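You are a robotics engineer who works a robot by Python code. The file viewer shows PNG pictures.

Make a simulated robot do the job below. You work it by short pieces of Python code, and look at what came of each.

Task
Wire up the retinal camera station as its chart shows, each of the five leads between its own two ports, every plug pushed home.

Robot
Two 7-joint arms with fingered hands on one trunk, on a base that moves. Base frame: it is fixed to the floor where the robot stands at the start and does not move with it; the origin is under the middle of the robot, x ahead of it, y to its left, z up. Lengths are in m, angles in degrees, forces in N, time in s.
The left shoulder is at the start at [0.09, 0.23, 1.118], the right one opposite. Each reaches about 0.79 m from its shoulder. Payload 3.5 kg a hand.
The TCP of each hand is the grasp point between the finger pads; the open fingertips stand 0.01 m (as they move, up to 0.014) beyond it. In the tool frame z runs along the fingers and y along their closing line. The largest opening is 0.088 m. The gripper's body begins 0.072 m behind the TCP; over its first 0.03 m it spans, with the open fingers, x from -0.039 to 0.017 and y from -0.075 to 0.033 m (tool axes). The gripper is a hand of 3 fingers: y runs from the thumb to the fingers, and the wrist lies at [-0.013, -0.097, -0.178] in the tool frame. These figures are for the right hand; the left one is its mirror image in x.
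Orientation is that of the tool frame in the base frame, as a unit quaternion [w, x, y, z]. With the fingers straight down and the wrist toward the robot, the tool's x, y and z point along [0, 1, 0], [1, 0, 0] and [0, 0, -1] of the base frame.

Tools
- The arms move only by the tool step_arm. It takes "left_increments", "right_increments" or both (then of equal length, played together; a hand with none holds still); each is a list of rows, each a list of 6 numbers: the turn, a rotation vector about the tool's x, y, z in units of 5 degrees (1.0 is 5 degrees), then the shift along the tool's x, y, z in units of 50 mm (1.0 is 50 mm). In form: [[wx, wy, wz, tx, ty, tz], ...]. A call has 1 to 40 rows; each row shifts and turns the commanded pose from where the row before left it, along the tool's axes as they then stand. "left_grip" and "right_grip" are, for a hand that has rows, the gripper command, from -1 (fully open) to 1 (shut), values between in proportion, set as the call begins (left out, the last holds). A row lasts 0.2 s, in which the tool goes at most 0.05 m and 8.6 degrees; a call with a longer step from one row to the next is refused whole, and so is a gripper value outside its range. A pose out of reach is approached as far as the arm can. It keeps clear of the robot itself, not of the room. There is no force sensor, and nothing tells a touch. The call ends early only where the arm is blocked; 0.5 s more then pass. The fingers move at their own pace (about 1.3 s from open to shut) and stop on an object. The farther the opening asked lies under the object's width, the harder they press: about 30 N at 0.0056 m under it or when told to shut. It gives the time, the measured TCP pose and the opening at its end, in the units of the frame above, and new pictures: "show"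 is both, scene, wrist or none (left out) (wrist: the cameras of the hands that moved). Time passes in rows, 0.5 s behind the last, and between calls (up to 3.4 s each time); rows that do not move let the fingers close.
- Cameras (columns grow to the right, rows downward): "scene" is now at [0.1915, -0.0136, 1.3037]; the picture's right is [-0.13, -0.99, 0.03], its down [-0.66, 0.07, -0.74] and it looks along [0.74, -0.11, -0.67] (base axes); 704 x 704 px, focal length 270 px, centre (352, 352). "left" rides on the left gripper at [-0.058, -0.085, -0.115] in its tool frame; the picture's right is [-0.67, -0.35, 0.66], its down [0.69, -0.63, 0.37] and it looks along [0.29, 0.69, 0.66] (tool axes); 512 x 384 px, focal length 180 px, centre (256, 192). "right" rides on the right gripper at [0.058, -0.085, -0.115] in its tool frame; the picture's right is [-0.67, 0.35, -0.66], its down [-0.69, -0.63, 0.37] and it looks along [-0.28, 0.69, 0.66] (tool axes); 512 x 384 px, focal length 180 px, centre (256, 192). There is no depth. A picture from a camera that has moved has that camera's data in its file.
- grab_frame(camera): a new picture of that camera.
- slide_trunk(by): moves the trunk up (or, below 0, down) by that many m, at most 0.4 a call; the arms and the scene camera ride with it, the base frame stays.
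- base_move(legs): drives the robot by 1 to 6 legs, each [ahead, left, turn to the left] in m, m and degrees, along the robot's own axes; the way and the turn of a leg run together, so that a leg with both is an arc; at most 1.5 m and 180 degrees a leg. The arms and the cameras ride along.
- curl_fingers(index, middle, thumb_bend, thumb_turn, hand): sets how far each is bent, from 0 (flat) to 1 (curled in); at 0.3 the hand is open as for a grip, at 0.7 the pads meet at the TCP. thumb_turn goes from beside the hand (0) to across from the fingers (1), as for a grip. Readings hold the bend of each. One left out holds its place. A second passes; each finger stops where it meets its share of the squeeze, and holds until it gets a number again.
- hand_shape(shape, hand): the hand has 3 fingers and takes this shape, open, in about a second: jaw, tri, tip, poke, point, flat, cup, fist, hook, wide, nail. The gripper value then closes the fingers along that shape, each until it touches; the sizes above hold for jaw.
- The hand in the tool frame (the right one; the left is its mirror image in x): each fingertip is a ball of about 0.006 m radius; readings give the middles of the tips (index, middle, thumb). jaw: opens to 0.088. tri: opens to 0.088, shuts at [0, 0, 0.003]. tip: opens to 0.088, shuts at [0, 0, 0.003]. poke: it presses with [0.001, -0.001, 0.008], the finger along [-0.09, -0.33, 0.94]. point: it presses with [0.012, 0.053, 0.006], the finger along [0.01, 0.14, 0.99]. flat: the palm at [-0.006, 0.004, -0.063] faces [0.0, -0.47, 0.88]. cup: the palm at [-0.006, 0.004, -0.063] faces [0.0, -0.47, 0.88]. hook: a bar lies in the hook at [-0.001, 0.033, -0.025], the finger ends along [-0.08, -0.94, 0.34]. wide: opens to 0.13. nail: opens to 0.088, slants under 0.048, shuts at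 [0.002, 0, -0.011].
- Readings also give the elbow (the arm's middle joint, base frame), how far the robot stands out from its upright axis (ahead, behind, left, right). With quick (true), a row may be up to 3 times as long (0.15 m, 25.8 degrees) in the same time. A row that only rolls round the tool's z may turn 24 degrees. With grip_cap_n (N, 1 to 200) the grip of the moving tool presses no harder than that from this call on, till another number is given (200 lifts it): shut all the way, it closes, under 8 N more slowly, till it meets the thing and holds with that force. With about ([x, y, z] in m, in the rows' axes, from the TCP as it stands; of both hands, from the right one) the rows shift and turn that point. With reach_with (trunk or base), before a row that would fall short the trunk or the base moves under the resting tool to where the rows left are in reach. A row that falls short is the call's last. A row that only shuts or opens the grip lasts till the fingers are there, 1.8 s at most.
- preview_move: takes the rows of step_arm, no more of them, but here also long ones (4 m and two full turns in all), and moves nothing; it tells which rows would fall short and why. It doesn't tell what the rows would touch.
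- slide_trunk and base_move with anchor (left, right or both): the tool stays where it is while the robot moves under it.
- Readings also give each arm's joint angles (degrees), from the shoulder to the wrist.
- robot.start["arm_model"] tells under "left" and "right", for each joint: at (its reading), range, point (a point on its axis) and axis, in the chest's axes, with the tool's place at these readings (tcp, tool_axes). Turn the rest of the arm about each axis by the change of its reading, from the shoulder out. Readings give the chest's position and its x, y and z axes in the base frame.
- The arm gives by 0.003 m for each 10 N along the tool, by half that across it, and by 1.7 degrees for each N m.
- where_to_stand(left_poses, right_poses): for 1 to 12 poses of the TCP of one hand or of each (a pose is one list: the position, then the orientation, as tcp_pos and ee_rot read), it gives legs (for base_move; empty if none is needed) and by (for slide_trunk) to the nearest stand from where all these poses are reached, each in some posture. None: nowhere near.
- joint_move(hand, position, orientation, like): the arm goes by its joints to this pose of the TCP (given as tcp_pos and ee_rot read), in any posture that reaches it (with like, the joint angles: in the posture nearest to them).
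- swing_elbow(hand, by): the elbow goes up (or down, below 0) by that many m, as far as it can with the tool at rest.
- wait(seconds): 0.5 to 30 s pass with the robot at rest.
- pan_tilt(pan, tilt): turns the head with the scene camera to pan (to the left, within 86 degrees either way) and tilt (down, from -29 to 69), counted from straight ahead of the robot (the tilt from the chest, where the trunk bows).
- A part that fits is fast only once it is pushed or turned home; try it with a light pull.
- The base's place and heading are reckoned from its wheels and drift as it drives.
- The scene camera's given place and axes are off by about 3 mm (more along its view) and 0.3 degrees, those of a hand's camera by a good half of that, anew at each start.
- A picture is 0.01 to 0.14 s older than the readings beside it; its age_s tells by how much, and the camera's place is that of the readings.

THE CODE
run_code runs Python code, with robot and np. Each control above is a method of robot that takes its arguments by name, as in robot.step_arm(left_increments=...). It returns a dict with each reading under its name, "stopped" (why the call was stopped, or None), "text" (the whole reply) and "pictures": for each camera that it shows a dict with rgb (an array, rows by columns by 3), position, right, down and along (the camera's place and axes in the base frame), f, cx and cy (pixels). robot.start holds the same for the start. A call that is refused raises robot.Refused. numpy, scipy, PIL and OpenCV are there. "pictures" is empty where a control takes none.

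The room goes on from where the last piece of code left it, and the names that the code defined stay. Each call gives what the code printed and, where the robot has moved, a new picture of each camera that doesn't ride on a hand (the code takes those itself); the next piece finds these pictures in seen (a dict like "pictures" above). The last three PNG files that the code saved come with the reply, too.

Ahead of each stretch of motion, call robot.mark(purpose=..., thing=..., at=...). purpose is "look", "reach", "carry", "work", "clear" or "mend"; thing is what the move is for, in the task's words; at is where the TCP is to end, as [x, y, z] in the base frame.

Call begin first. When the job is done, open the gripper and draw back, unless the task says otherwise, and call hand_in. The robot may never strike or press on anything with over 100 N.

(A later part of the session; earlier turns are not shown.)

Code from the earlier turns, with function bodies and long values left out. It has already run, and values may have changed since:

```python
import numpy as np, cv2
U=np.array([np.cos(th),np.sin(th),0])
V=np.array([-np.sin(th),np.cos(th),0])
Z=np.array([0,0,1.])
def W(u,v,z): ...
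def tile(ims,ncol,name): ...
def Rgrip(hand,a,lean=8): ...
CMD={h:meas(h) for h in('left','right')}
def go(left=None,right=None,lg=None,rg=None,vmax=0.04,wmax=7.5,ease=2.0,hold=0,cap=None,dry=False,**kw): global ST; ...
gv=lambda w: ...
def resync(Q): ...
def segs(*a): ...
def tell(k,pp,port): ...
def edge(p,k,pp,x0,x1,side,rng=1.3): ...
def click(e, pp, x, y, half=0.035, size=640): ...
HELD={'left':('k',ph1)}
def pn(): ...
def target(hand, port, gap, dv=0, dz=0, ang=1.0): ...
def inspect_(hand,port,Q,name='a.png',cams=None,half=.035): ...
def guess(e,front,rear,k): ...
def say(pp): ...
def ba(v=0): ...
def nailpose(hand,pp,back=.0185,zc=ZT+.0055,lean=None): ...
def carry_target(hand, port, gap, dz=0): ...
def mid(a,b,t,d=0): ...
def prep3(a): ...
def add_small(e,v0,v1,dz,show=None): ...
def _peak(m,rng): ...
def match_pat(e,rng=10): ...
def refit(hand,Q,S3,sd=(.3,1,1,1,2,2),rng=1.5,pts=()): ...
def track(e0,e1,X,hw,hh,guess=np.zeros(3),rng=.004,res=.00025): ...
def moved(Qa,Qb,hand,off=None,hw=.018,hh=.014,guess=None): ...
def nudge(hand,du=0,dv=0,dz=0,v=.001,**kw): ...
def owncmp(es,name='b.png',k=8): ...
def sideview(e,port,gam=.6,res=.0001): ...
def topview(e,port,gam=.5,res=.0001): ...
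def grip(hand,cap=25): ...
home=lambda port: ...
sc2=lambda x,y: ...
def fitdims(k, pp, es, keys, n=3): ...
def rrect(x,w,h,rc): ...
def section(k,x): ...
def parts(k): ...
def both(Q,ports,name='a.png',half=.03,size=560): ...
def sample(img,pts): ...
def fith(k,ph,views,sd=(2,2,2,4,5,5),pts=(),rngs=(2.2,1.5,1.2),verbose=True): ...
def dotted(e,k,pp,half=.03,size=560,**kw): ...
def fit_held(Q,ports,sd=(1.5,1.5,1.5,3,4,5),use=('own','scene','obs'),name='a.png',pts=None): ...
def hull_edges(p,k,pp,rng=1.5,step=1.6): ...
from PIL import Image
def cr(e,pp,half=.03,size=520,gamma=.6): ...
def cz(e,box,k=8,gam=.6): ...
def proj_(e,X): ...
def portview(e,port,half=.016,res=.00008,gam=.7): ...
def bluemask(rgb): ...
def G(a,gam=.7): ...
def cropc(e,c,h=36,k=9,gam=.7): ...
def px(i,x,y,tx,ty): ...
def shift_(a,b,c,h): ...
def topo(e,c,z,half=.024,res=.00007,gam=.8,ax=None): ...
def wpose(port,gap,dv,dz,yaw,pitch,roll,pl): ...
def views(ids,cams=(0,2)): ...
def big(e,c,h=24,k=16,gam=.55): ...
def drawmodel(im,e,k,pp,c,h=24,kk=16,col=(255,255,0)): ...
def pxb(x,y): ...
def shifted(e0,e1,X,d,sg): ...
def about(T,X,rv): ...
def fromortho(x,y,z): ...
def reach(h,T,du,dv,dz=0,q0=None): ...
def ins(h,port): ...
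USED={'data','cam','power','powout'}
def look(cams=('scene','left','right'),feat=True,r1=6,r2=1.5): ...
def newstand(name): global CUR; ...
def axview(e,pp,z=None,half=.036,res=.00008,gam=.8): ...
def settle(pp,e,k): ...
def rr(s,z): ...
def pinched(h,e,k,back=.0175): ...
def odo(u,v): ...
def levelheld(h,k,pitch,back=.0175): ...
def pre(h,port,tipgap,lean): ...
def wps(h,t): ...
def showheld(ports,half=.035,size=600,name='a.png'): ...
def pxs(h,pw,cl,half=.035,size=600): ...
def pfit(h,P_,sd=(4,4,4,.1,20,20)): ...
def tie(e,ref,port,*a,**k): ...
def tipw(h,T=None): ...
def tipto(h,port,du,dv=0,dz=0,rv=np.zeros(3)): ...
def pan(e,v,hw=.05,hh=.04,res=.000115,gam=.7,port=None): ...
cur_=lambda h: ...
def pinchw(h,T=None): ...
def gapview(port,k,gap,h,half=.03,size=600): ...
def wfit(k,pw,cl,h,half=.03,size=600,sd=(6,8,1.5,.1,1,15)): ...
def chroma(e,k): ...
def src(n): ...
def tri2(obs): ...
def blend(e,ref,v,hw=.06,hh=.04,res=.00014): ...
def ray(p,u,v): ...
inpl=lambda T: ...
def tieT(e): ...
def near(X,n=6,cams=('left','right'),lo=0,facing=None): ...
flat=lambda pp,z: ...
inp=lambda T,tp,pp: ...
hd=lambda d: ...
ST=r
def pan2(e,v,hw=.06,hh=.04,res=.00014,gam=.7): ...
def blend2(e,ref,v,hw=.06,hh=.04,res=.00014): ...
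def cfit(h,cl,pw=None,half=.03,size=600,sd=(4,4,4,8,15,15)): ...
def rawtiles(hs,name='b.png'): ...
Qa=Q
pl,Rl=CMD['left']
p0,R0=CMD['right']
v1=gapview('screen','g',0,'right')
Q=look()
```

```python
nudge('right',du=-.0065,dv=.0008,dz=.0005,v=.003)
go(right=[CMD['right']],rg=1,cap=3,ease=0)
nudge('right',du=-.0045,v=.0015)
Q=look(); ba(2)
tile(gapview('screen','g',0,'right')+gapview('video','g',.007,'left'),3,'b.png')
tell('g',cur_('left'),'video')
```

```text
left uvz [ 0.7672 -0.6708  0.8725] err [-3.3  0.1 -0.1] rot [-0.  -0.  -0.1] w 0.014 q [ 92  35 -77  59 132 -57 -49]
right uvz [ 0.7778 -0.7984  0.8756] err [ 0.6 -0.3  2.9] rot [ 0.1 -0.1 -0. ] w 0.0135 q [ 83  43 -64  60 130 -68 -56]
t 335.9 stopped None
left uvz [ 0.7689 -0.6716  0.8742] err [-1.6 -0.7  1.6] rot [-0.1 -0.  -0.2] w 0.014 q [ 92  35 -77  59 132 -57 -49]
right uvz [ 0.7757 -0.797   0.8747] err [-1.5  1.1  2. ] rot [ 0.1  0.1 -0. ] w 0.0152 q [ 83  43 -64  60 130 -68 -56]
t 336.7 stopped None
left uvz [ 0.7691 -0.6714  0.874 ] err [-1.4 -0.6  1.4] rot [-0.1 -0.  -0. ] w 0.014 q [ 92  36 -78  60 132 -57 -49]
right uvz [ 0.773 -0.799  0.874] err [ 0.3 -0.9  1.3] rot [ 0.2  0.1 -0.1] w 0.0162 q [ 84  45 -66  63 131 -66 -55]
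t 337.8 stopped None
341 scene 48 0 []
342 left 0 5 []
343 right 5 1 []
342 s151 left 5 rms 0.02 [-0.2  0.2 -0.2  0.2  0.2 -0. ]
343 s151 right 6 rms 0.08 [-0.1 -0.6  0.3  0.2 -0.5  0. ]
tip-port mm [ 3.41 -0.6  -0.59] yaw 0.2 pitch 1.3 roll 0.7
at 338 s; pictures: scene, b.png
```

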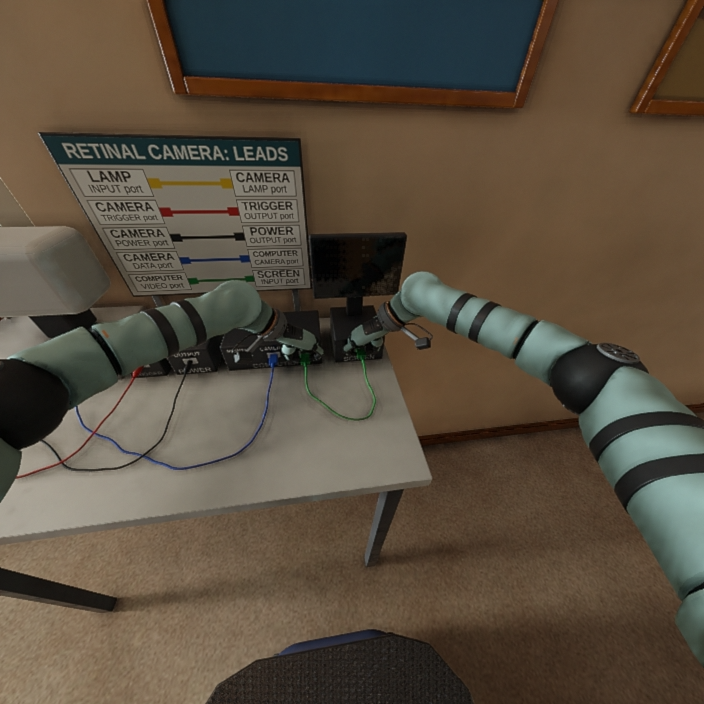

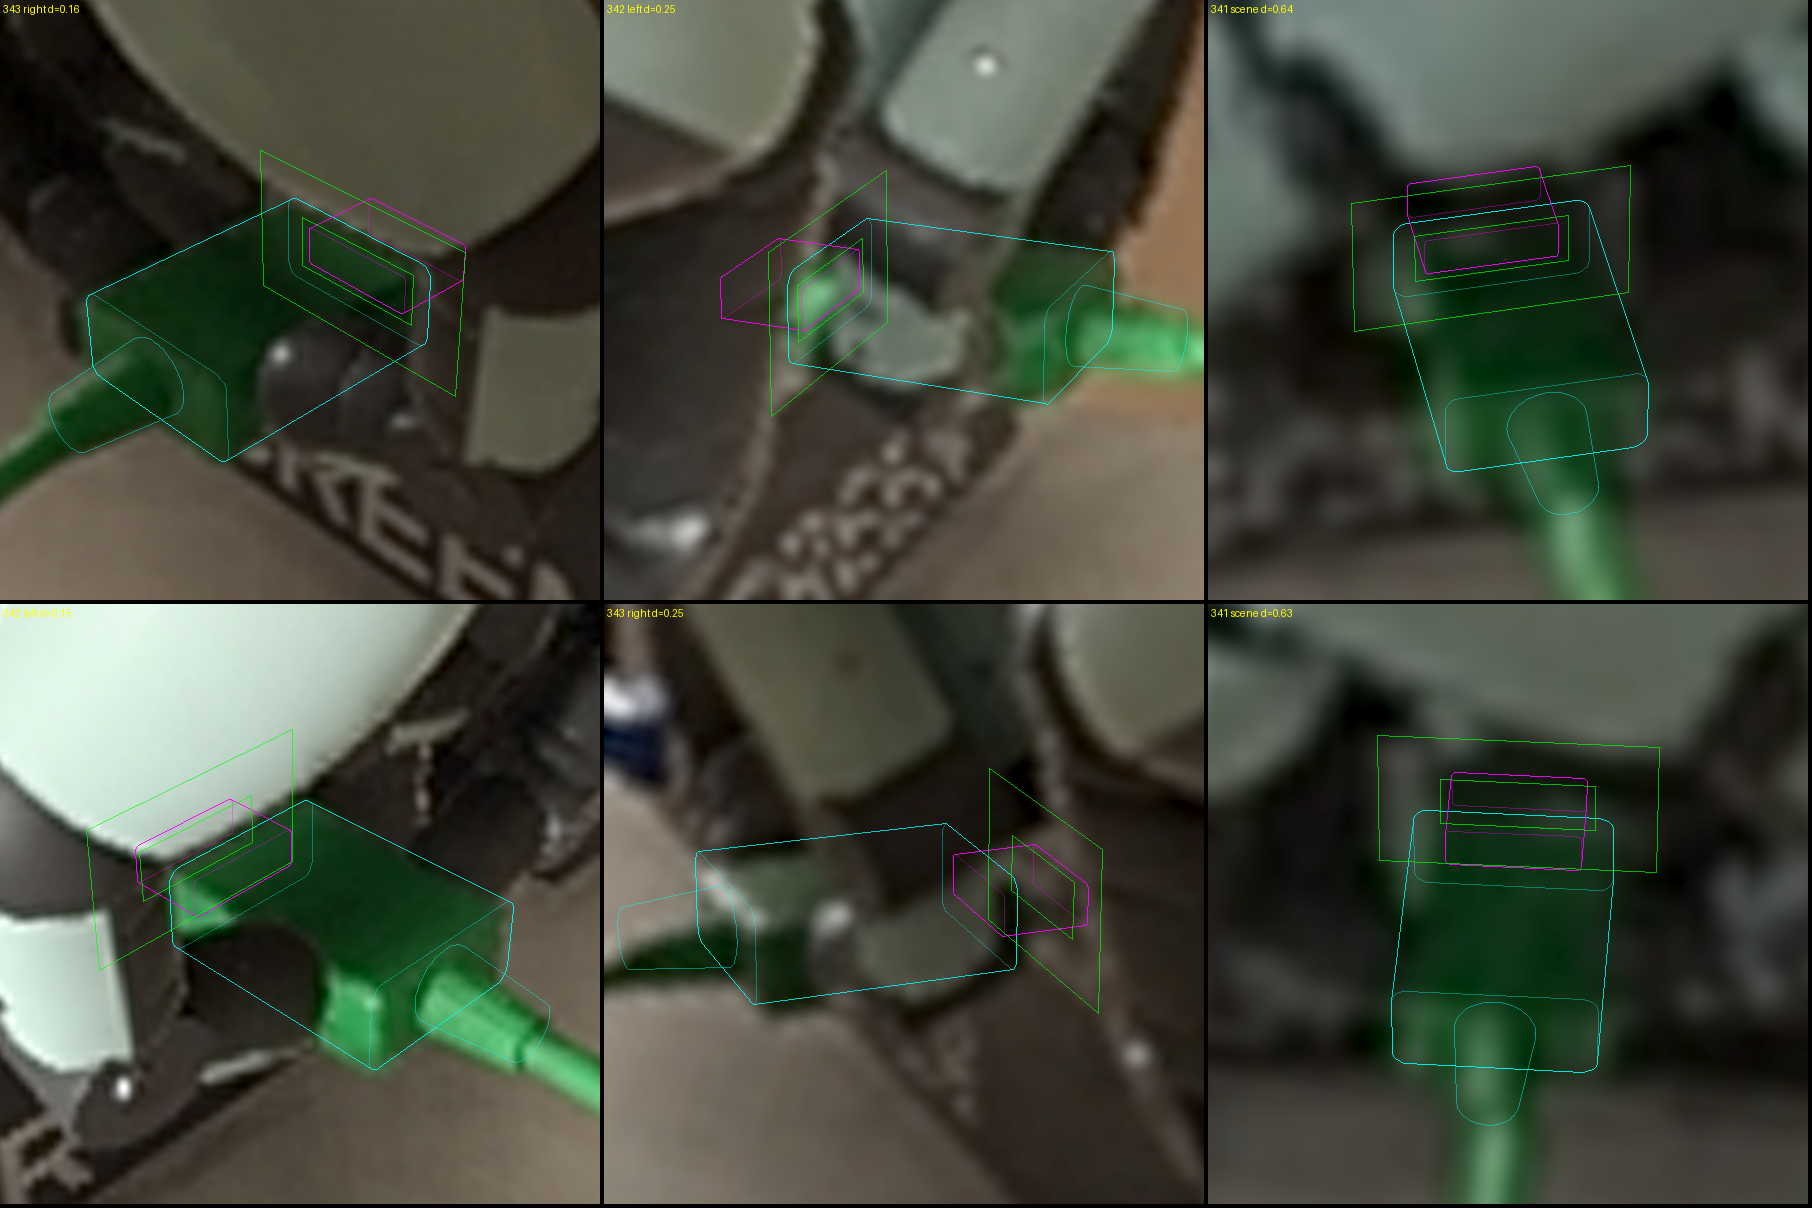

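```python
USED.add('screen')
go(right=[CMD['right']],rg=gv(.030),cap=20,hold=1,ease=0)
robot.mark(purpose='work',thing='green lead into COMPUTER VIDEO port',at=tipto('left','video',.009)[0].tolist())
pl,Rl=CMD['left']
go(left=[(pl+.002*U+.0006*V+.0007*Z,Rl),(pl+.008*U+.0009*V+.0008*Z,Rl)],lg=1,cap=25,vmax=.002,ease=0)
Q=look(); ba(2)
tile(gapview('video','g',0,'left')+gapview('screen','g',0,'right'),3,'b.png')
tell('g',cur_('left'),'video'); print(np.round(np.array(ST['left_fingertips'])*1e3,1))
```

```text
left uvz [ 0.769  -0.6703  0.8741] err [-1.6  0.6  1.5] rot [-0.1 -0.  -0. ] w 0.014 q [ 92  36 -78  60 132 -57 -49]
right uvz [ 0.7727 -0.7984  0.8748] err [-0.  -0.3  2.1] rot [ 0.2  0.1 -0.1] w 0.0299 q [ 84  45 -66  63 131 -67 -55]
t 340.1 stopped None
left uvz [ 0.7749 -0.6708  0.8741] err [-3.7 -0.9  0.7] rot [-0.1  0.1 -0. ] w 0.014 q [ 92  34 -77  57 133 -59 -50]
right uvz [ 0.7713 -0.7989  0.8731] err [-1.4 -0.8  0.4] rot [ 0.2  0.1 -0.1] w 0.0299 q [ 84  45 -66  63 131 -67 -56]
t 341.5 stopped None
344 scene 48 0 []
345 left 0 5 []
346 right 5 0 []
345 s153 left 5 rms 0.02 [ 0.7  0.1  0.7  0.2 -0.7 -0.1]
346 s153 right 5 rms 0.09 [ 0.5 -0.6  0.2 -0.2 -0.9 -0.2]
tip-port mm [9.31 0.35 0.17] yaw 0.2 pitch 1.4 roll 0.7
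[[ -4.   11.8 -11.5]
 [  6.5  -2.9 -48.8]
 [ -1.5 -14.5 -11.3]]
at 341 s; pictures: scene, b.png
```

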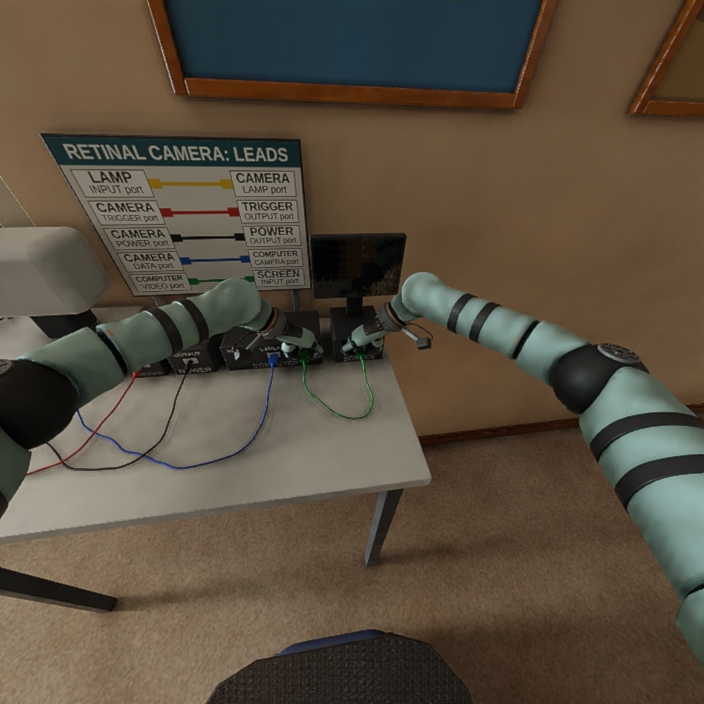

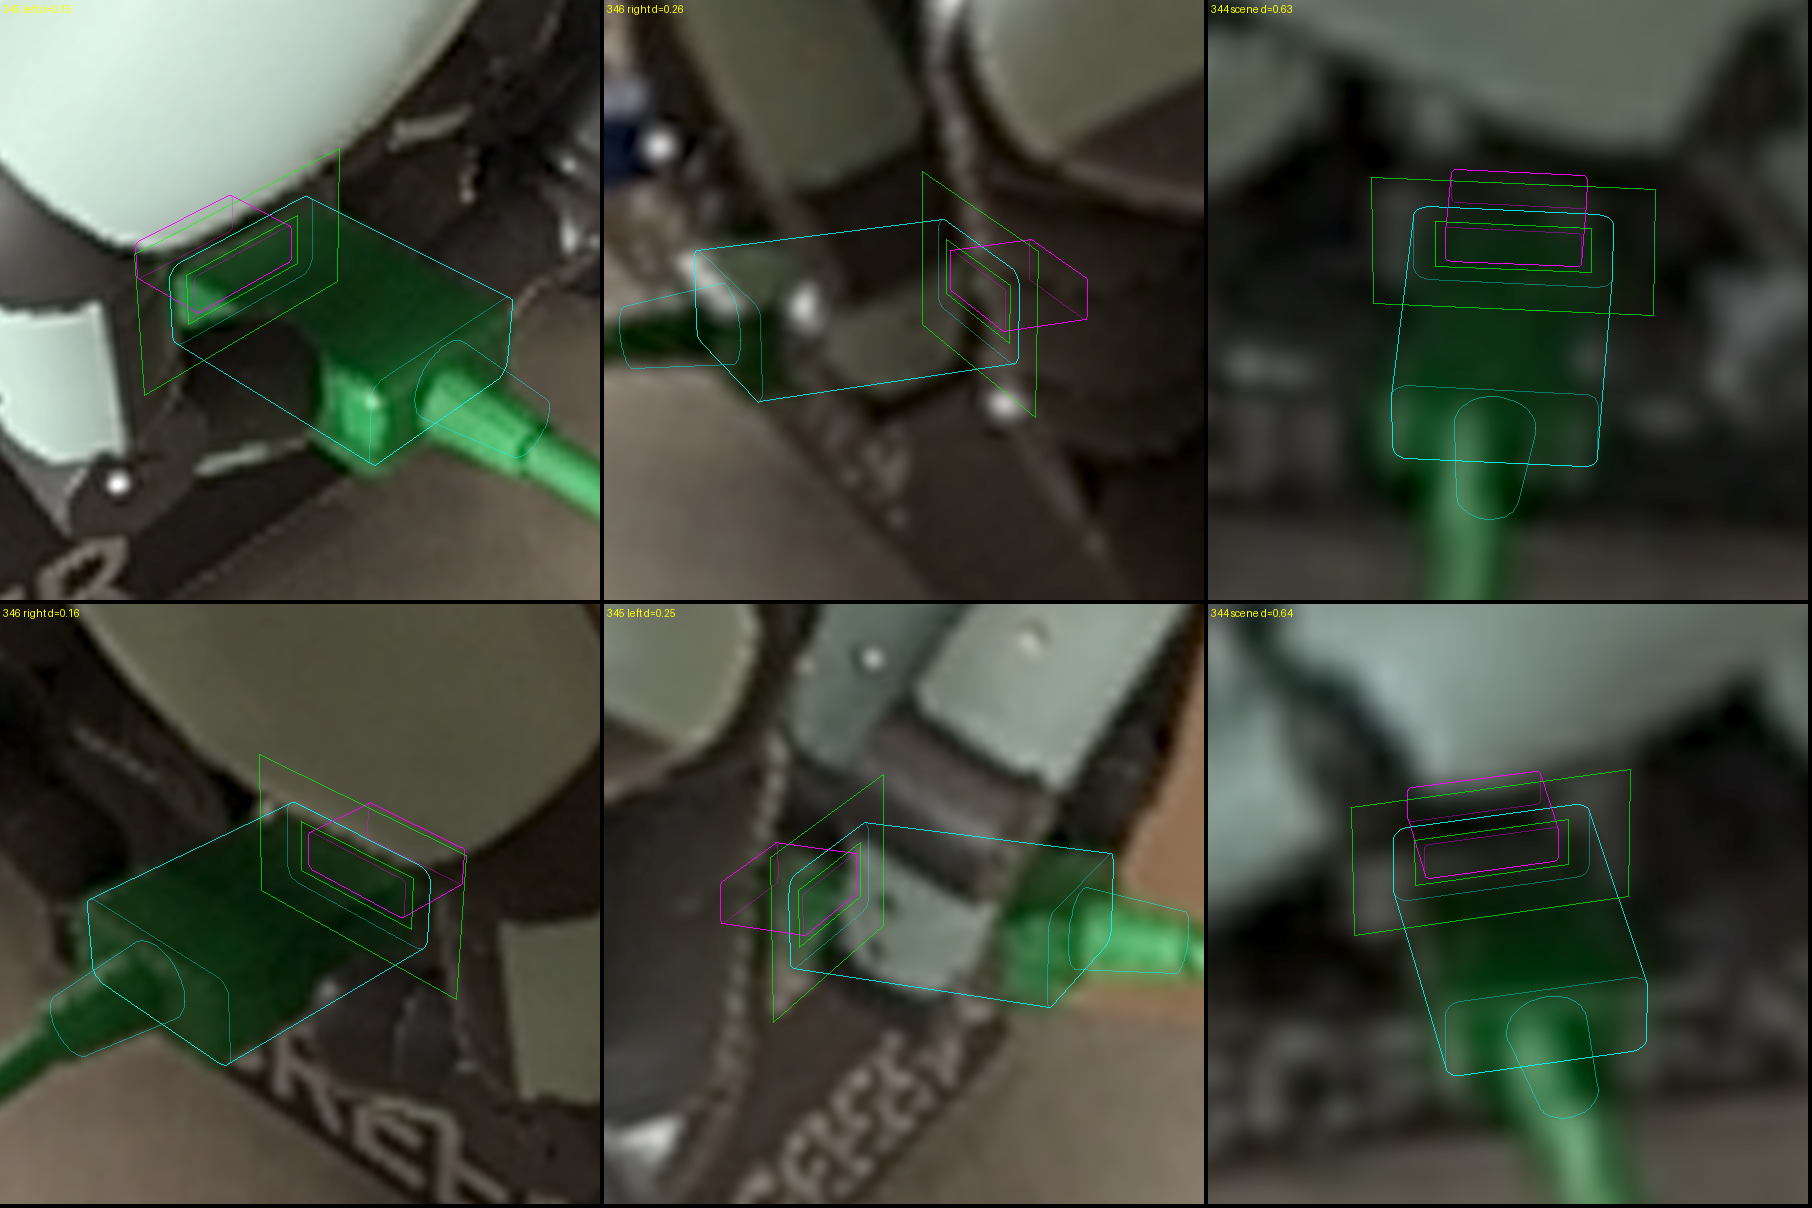

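```python
nudge('left',du=.003,dv=0,dz=.0002,v=.0015)
Q=look(); ba(2); v1=gapview('video','g',0,'left')
nudge('left',du=.0025,v=.0015)
Q=look(); ba(2)
tile(v1+gapview('video','g',0,'left'),3,'b.png')
```

```text
left uvz [ 0.776  -0.6708  0.8742] err [-5.5 -0.8  0.6] rot [-0.  -0.  -0.1] w 0.014 q [ 92  34 -76  56 133 -59 -51]
right uvz [ 0.7709 -0.7987  0.8734] err [-1.8 -0.6  0.7] rot [ 0.2  0.1 -0.1] w 0.0299 q [ 84  45 -66  63 131 -67 -56]
t 342.3 stopped None
347 scene 47 0 []
348 left 0 7 []
349 right 5 0 []
348 s154 left 7 rms 0.05 [ 0.2 -0.6 -0.9 -0.2 -0.2 -0.1]
349 s154 right 5 rms 0.09 [ 0.5 -0.6  0.2 -0.4 -0.7 -0.3]
left uvz [ 0.7785 -0.6701  0.8741] err [-5.6 -0.1  0.5] rot [ 0.  -0.  -0.5] w 0.014 q [ 92  33 -76  54 133 -60 -51]
right uvz [ 0.7709 -0.7989  0.8734] err [-1.8 -0.8  0.7] rot [ 0.2  0.1 -0.1] w 0.0299 q [ 84  45 -66  62 131 -67 -56]
t 343.0 stopped None
350 scene 47 0 []
351 left 0 7 []
352 right 4 0 []
351 s155 left 7 rms 0.02 [ 0.2 -0.6 -0.6  0.1 -0.1 -0.3]
352 s155 right 4 rms 0.04 [-0.2 -0.4  0.5  1.4 -0.3  0.2]
at 343 s; pictures: scene, b.png
```

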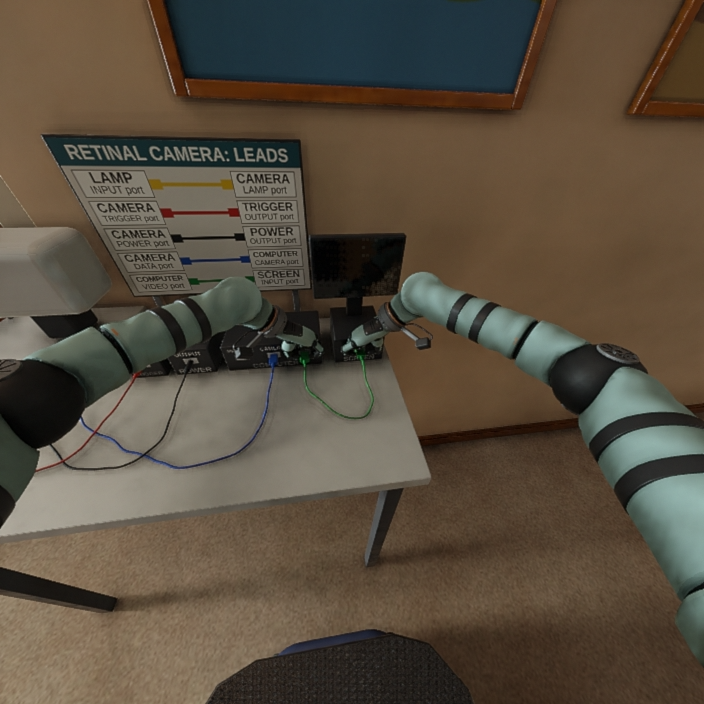

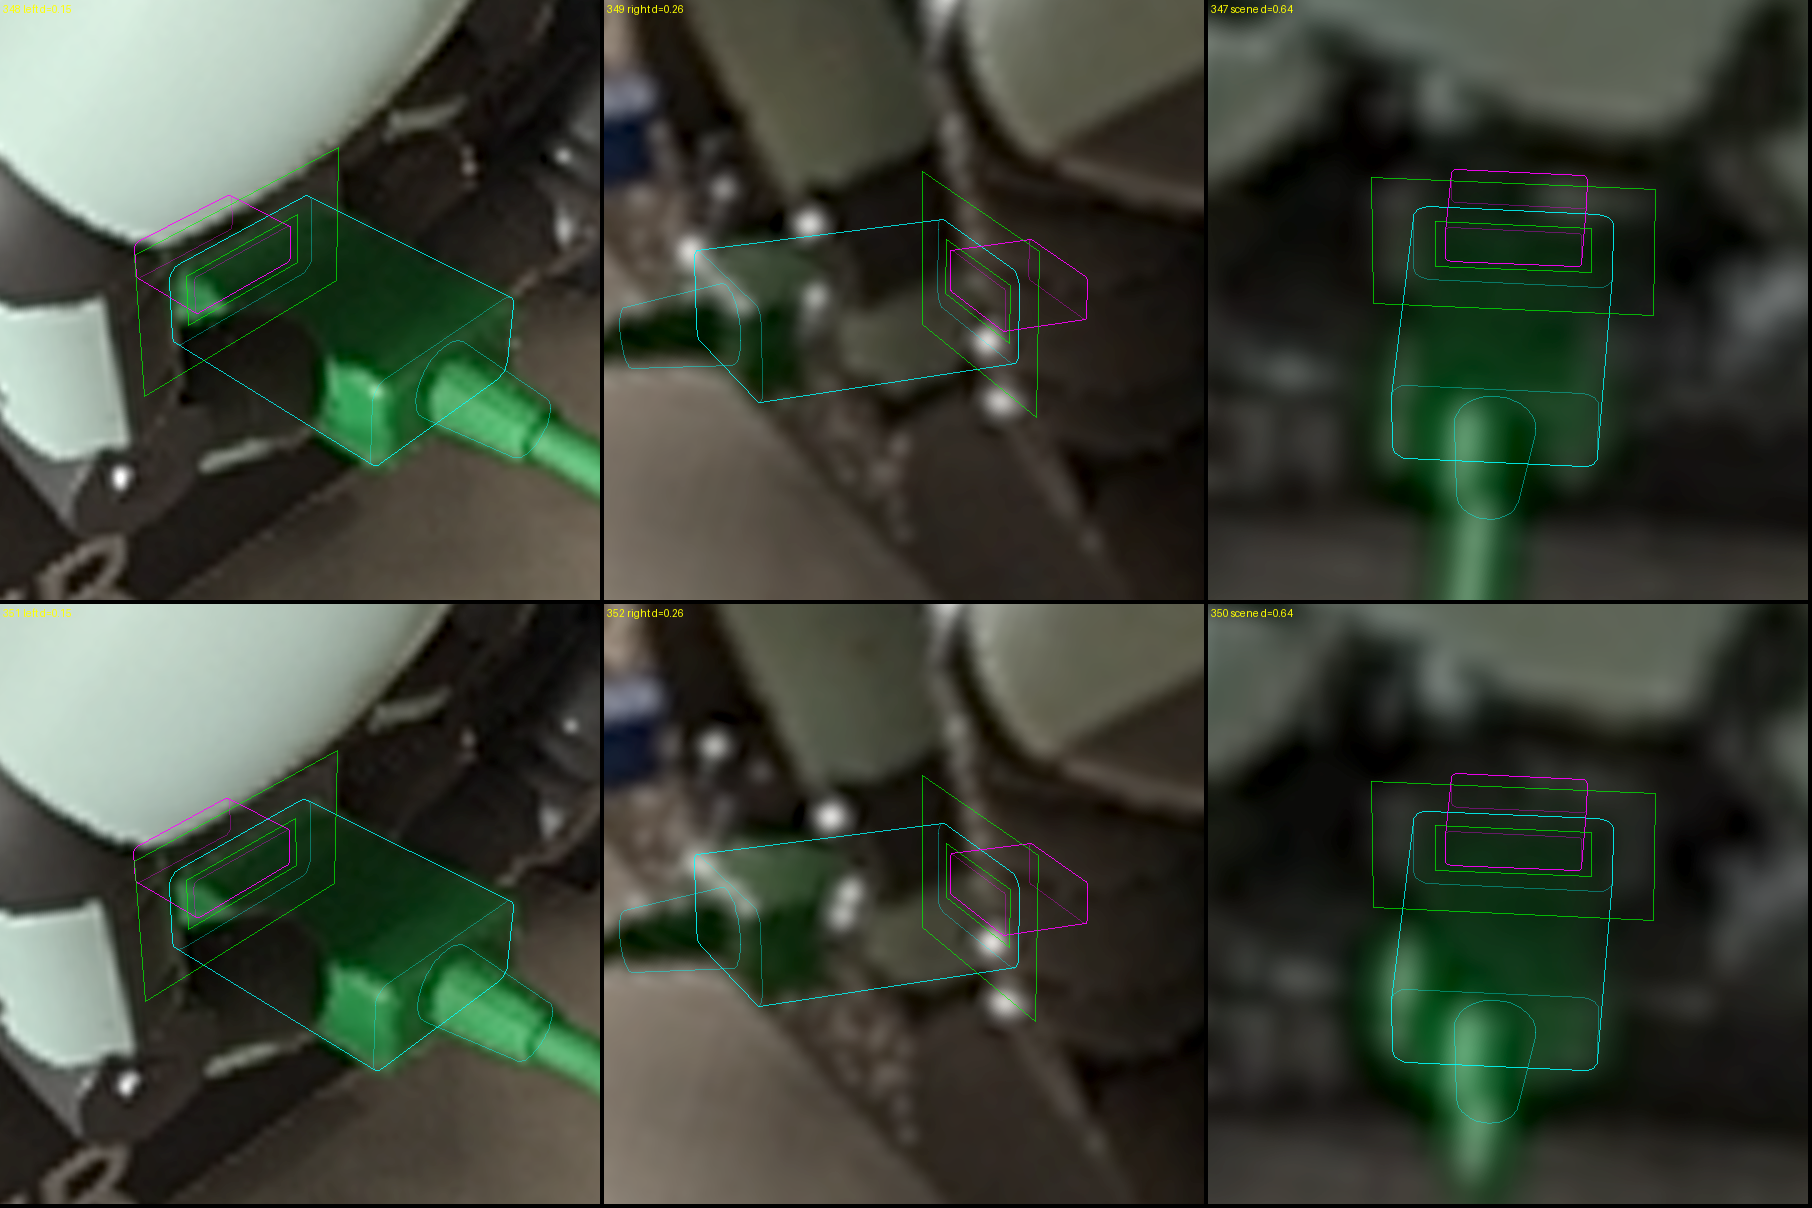

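```python
v1=gapview('video','g',0,'left')
nudge('left',du=-.006,v=.003)
go(left=[CMD['left']],lg=1,cap=3,ease=0)
nudge('left',du=-.0048,v=.0016)
Q=look(); ba(2)
tile(v1+gapview('video','g',0,'left'),3,'b.png')
```

```text
left uvz [ 0.778  -0.6699  0.8741] err [-0.1  0.1  0.5] rot [-0.  -0.2 -0.2] w 0.0133 q [ 93  34 -78  56 134 -58 -51]
right uvz [ 0.7716 -0.799   0.8724] err [-1.1 -0.9 -0.3] rot [ 0.2  0.1 -0.1] w 0.0299 q [ 84  45 -66  63 131 -67 -55]
t 343.9 stopped None
left uvz [ 0.7782 -0.6712  0.8745] err [ 0.1 -1.3  0.9] rot [ 0.  -0.  -0.3] w 0.0138 q [ 93  34 -78  56 134 -58 -51]
right uvz [ 0.7711 -0.7992  0.8726] err [-1.6 -1.1 -0.1] rot [ 0.2  0.1 -0.1] w 0.0299 q [ 84  45 -66  63 131 -67 -55]
t 344.6 stopped None
left uvz [ 0.7738 -0.6709  0.8742] err [ 0.5 -1.   0.6] rot [-0.1  0.1 -0.1] w 0.0152 q [ 93  35 -78  58 133 -57 -50]
right uvz [ 0.7718 -0.7992  0.872 ] err [-0.9 -1.1 -0.7] rot [ 0.2  0.1 -0.1] w 0.0299 q [ 84  45 -66  63 131 -66 -55]
t 345.7 stopped None
353 scene 48 0 []
354 left 0 5 []
355 right 5 0 []
354 s158 left 5 rms 0.02 [ 0.2  0.2 -0.1 -0.4  0.1  0.2]
355 s158 right 5 rms 0.05 [ 0.8 -0.3 -0.2 -0.5  0.2 -0.6]
at 346 s; pictures: scene, b.png
```

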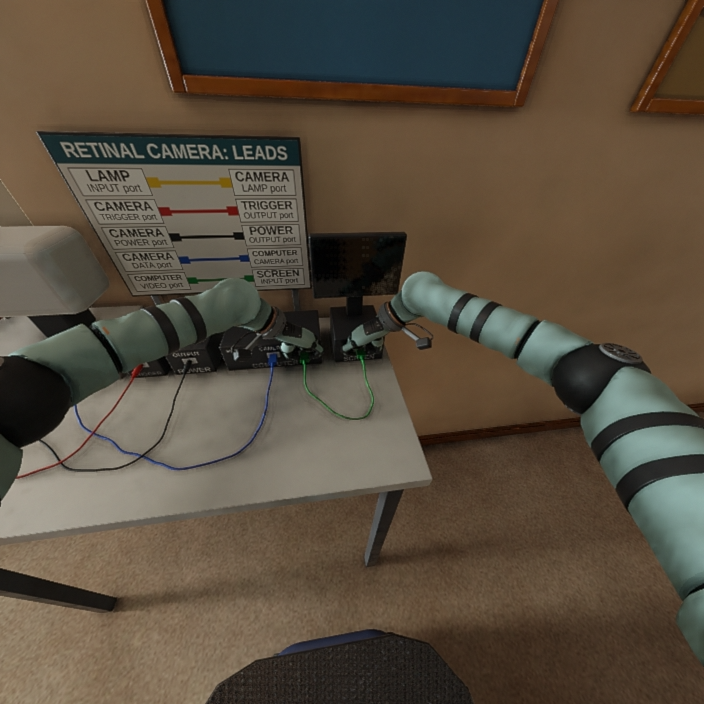

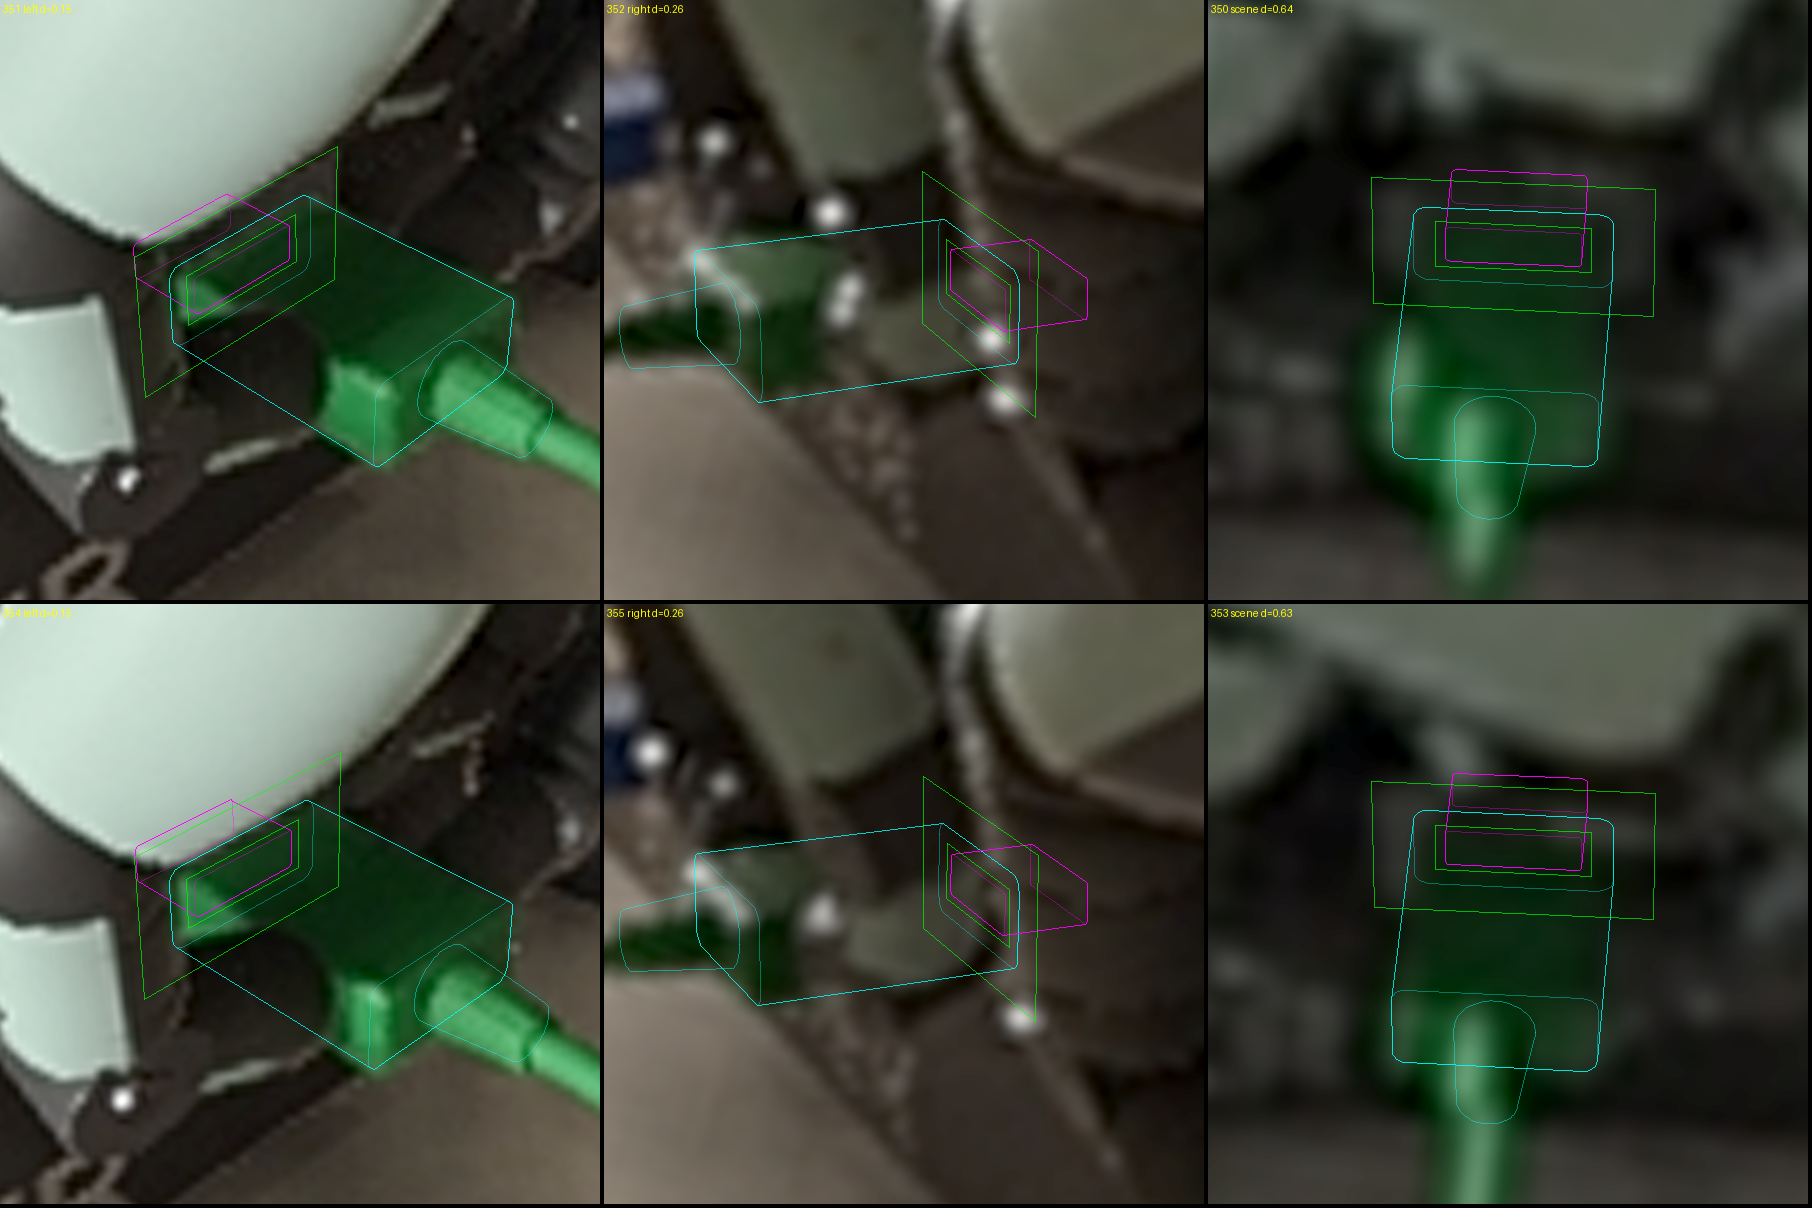

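```python
USED.add('video'); HELD.clear(); resync(Q)
pl,Rl=CMD['left']; p0,R0=CMD['right']
upL=(pl+.05*Z-.025*U+.004*V,Rl); upR=(p0+.05*Z-.025*U-.004*V,R0)
robot.mark(purpose='clear',thing='green lead',at=upR[0].tolist())
go(left=[CMD['left']],lg=gv(.030),cap=20,hold=2,ease=0)
go(left=[(pl+.02*Z-.006*U,Rl),upL],right=[(p0+.02*Z-.006*U,R0),upR],vmax=.018,ease=1)
Q=look(r1=8,r2=3); ba(2)
tile(gapview('video','g',0,'left')+gapview('screen','g',0,'right'),3,'b.png')
tile([G(Q['left']['raw']['rgb']).resize((900,675),Image.BICUBIC),G(Q['right']['raw']['rgb']).resize((900,675),Image.BICUBIC)],2,'a.png')
```

```text
left cmd moved by [ 0.7  0.4 -0.4] [ 0.04  0.06 -0.24]
right cmd moved by [-0.  -2.1  0.3] [0.07 0.26 0.1 ]
left uvz [ 0.7742 -0.6697  0.8731] err [ 0.2 -0.1 -0. ] rot [-0.2 -0.1  0.1] w 0.0299 q [ 93  36 -78  59 133 -57 -50]
right uvz [ 0.7716 -0.799   0.8722] err [-1.   1.2 -0.8] rot [ 0.1 -0.1 -0.2] w 0.0299 q [ 84  45 -66  64 131 -66 -55]
t 347.2 stopped None
left uvz [ 0.7485 -0.6639  0.9228] err [-0.5  1.6 -0.3] rot [-0.   0.   0.1] w 0.0299 q [ 97  43 -79  71 132 -57 -41]
right uvz [ 0.749  -0.8013  0.9237] err [1.3 2.8 0.7] rot [ 0.1 -0.1 -0.2] w 0.0299 q [ 87  52 -66  75 131 -68 -46]
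t 348.8 stopped None
356 scene 43 0 ['printer(-0.2,0.2)']
357 left 0 11 []
358 right 6 2 []
357 s160 left 11 rms 0.03 [ 0.3 -0.7 -0.2 -0.3 -0.3 -0.6]
358 s160 right 8 rms 0.06 [ 0.9 -0.4  1.1  0.4 -0.8  0.7]
at 349 s; pictures: scene, b.png, a.png
```

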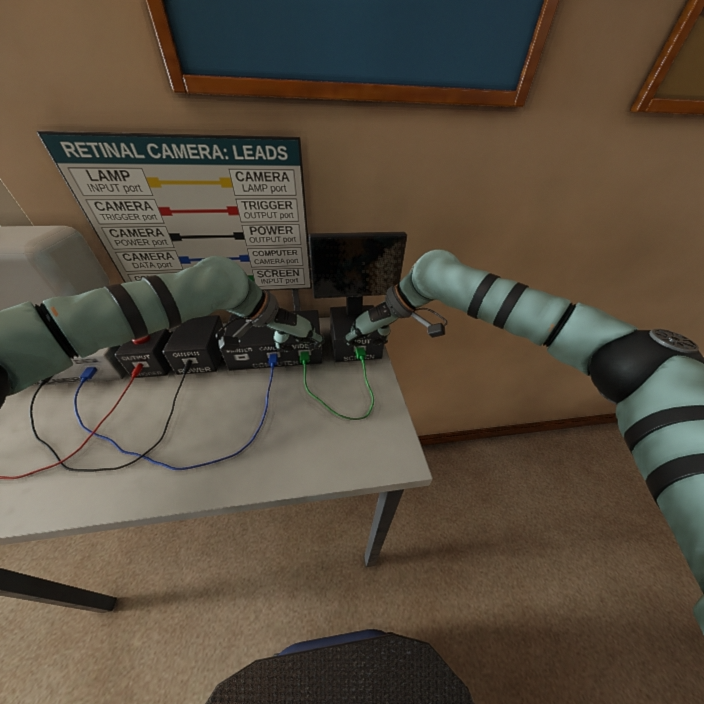

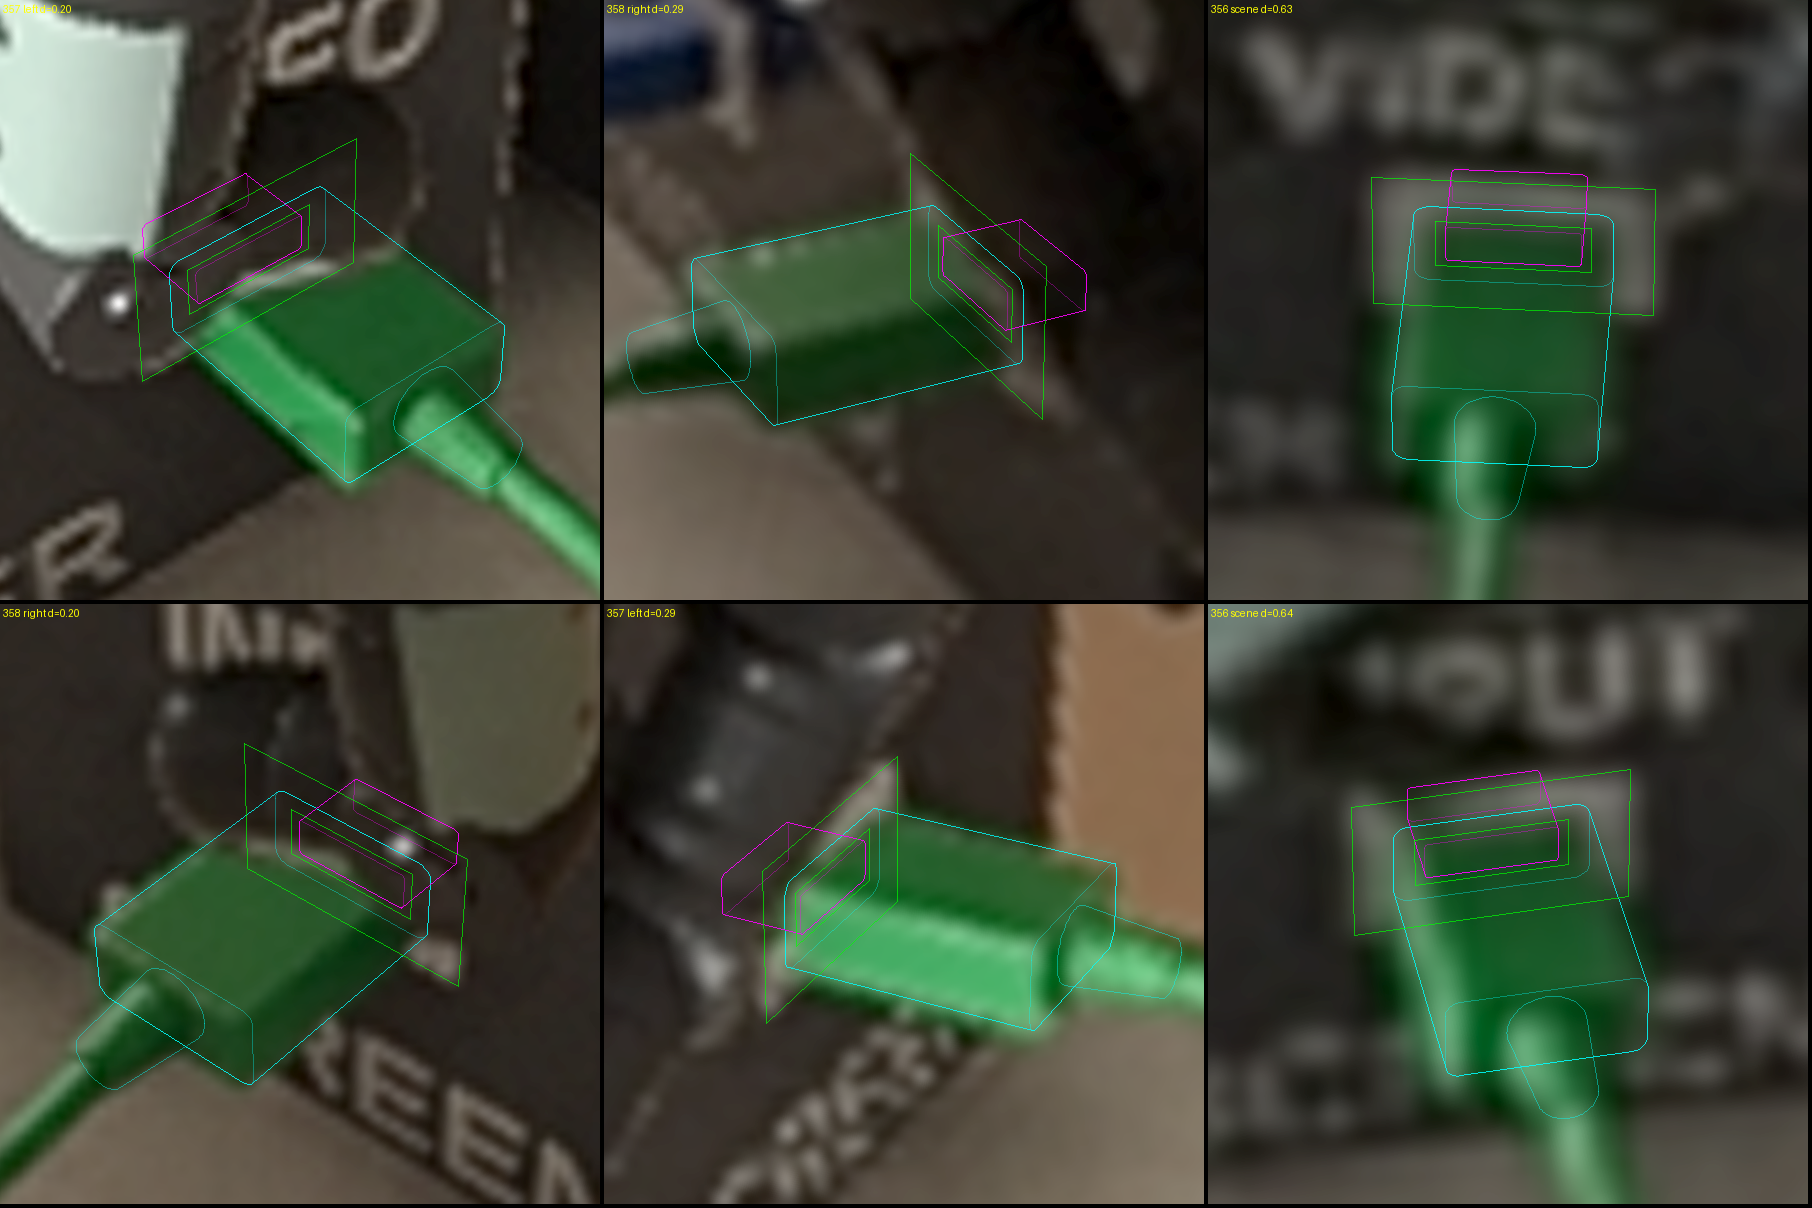

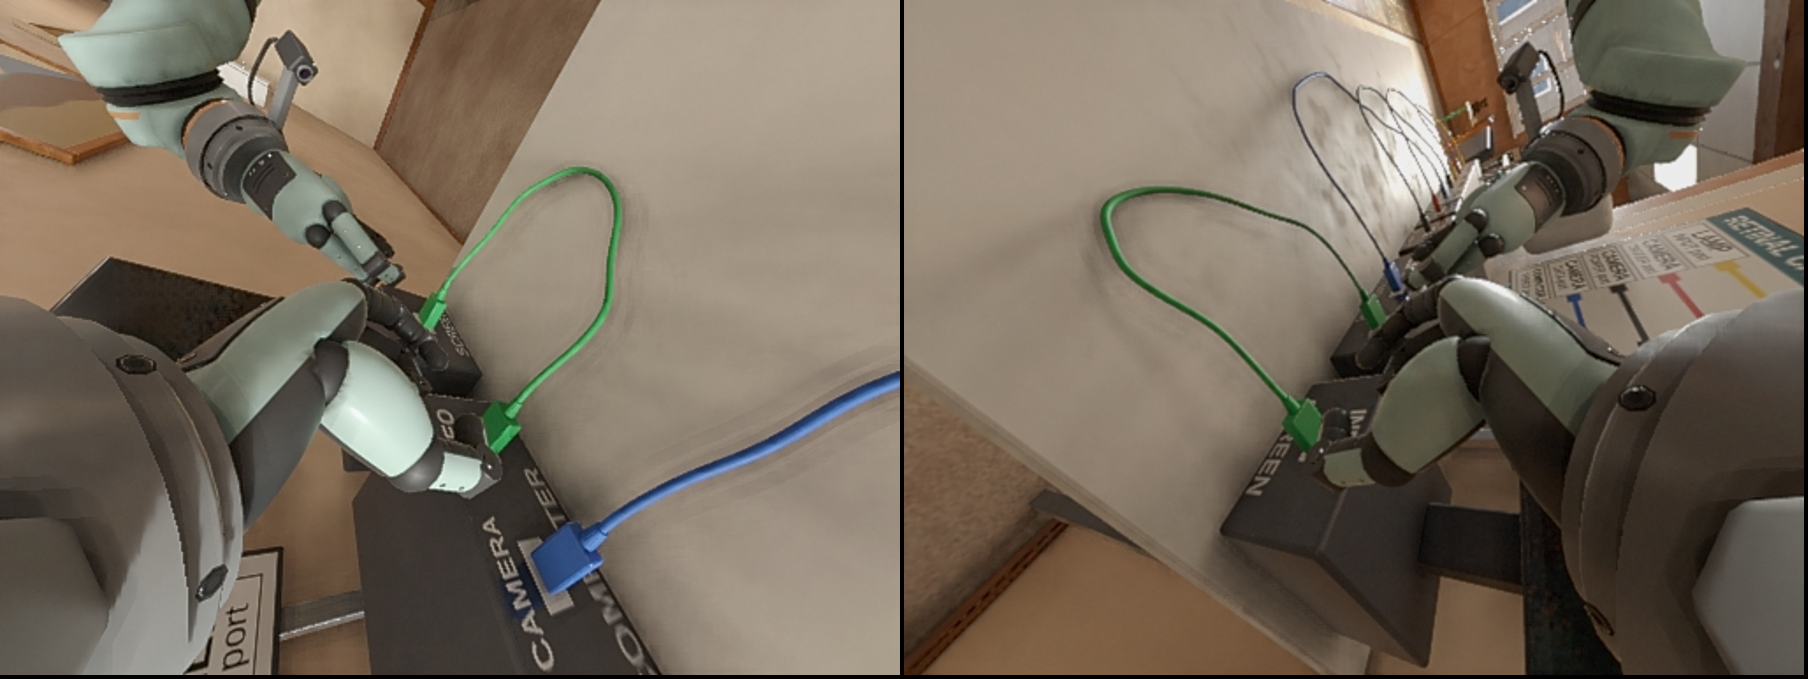

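```python
resync(Q)
fL=(W(.52,-.53,.935),Rgrip('left',hd(48),15)); fR=(W(.53,-.85,.935),Rgrip('right',hd(-48),15))
lw=[mid(CMD['left'],fL,.4,.02*Z),fL]; rw=[mid(CMD['right'],fR,.4,.02*Z),fR]
go(left=lw,right=rw,dry=True)
```

```text
left cmd moved by [-0.7  1.1 -0.6] [-0.02  0.07  0.1 ]
right cmd moved by [-0.2  1.6  0.8] [-0.02 -0.02 -0.03]
9 left hand would fall short: row 8, 9 (row 8: joint 3, 4 at its end (1 is at the shoulder); short by 0.006 m and 1.0 degrees; another posture of the arm reaches the last pose; with reach_with the robot looks for a place from which the rows are in reach)
left fingertips at the last pose, as now bent (base frame): [[0.604, -0.472, 0.945], [0.583, -0.459, 0.976], [0.568, -0.449, 0.946]]
right fingertips at the last pose, as now bent (base frame): [[0.654, -0.753, 0.945], [0.638, -0.771, 0.975], [0.626, -0.785, 0.946]]
at 349 s; pictures: scene
```

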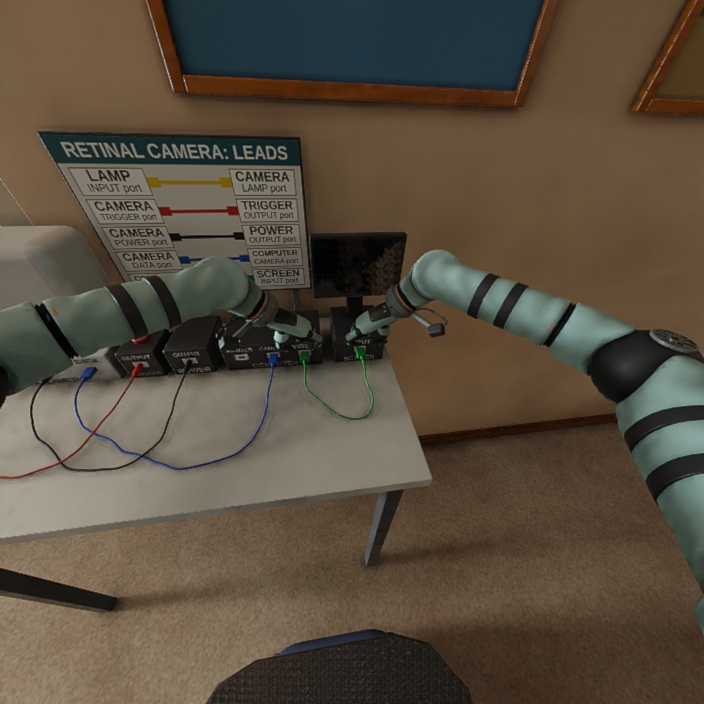

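```python
for u_,v_,z_,h_d in ((.55,-.55,.925,45),(.55,-.58,.925,35),(.54,-.52,.92,55),(.56,-.53,.925,50)):
    fL=(W(u_,v_,z_),Rgrip('left',hd(h_d),12)); fR=(W(.56,-.85,.925),Rgrip('right',hd(-45),12))
    lw=[mid(CMD['left'],fL,.4,.02*Z),fL]; rw=[mid(CMD['right'],fR,.4,.02*Z),fR]
    print(u_,v_,z_,h_d); go(left=lw,right=rw,dry=True)
```

```text
0.55 -0.55 0.925 45
9 every row is in reach
left fingertips at the last pose, as now bent (base frame): [[0.636, -0.489, 0.935], [0.617, -0.473, 0.966], [0.601, -0.463, 0.936]]
right fingertips at the last pose, as now bent (base frame): [[0.683, -0.748, 0.935], [0.67, -0.768, 0.965], [0.657, -0.781, 0.936]]
0.55 -0.58 0.925 35
9 every row is in reach
left fingertips at the last pose, as now bent (base frame): [[0.637, -0.521, 0.935], [0.622, -0.502, 0.966], [0.608, -0.489, 0.936]]
right fingertips at the last pose, as now bent (base frame): [[0.683, -0.748, 0.935], [0.67, -0.768, 0.965], [0.657, -0.781, 0.936]]
0.54 -0.52 0.92 55
10 every row is in reach
left fingertips at the last pose, as now bent (base frame): [[0.624, -0.458, 0.93], [0.603, -0.445, 0.961], [0.585, -0.438, 0.931]]
right fingertips at the last pose, as now bent (base frame): [[0.683, -0.748, 0.935], [0.67, -0.768, 0.965], [0.657, -0.782, 0.936]]
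0.56 -0.53 0.925 50
9 every row is in reach
left fingertips at the last pose, as now bent (base frame): [[0.644, -0.466, 0.935], [0.624, -0.452, 0.966], [0.607, -0.443, 0.936]]
right fingertips at the last pose, as now bent (base frame): [[0.683, -0.748, 0.935], [0.67, -0.768, 0.965], [0.657, -0.781, 0.936]]
at 349 s; pictures: scene
```

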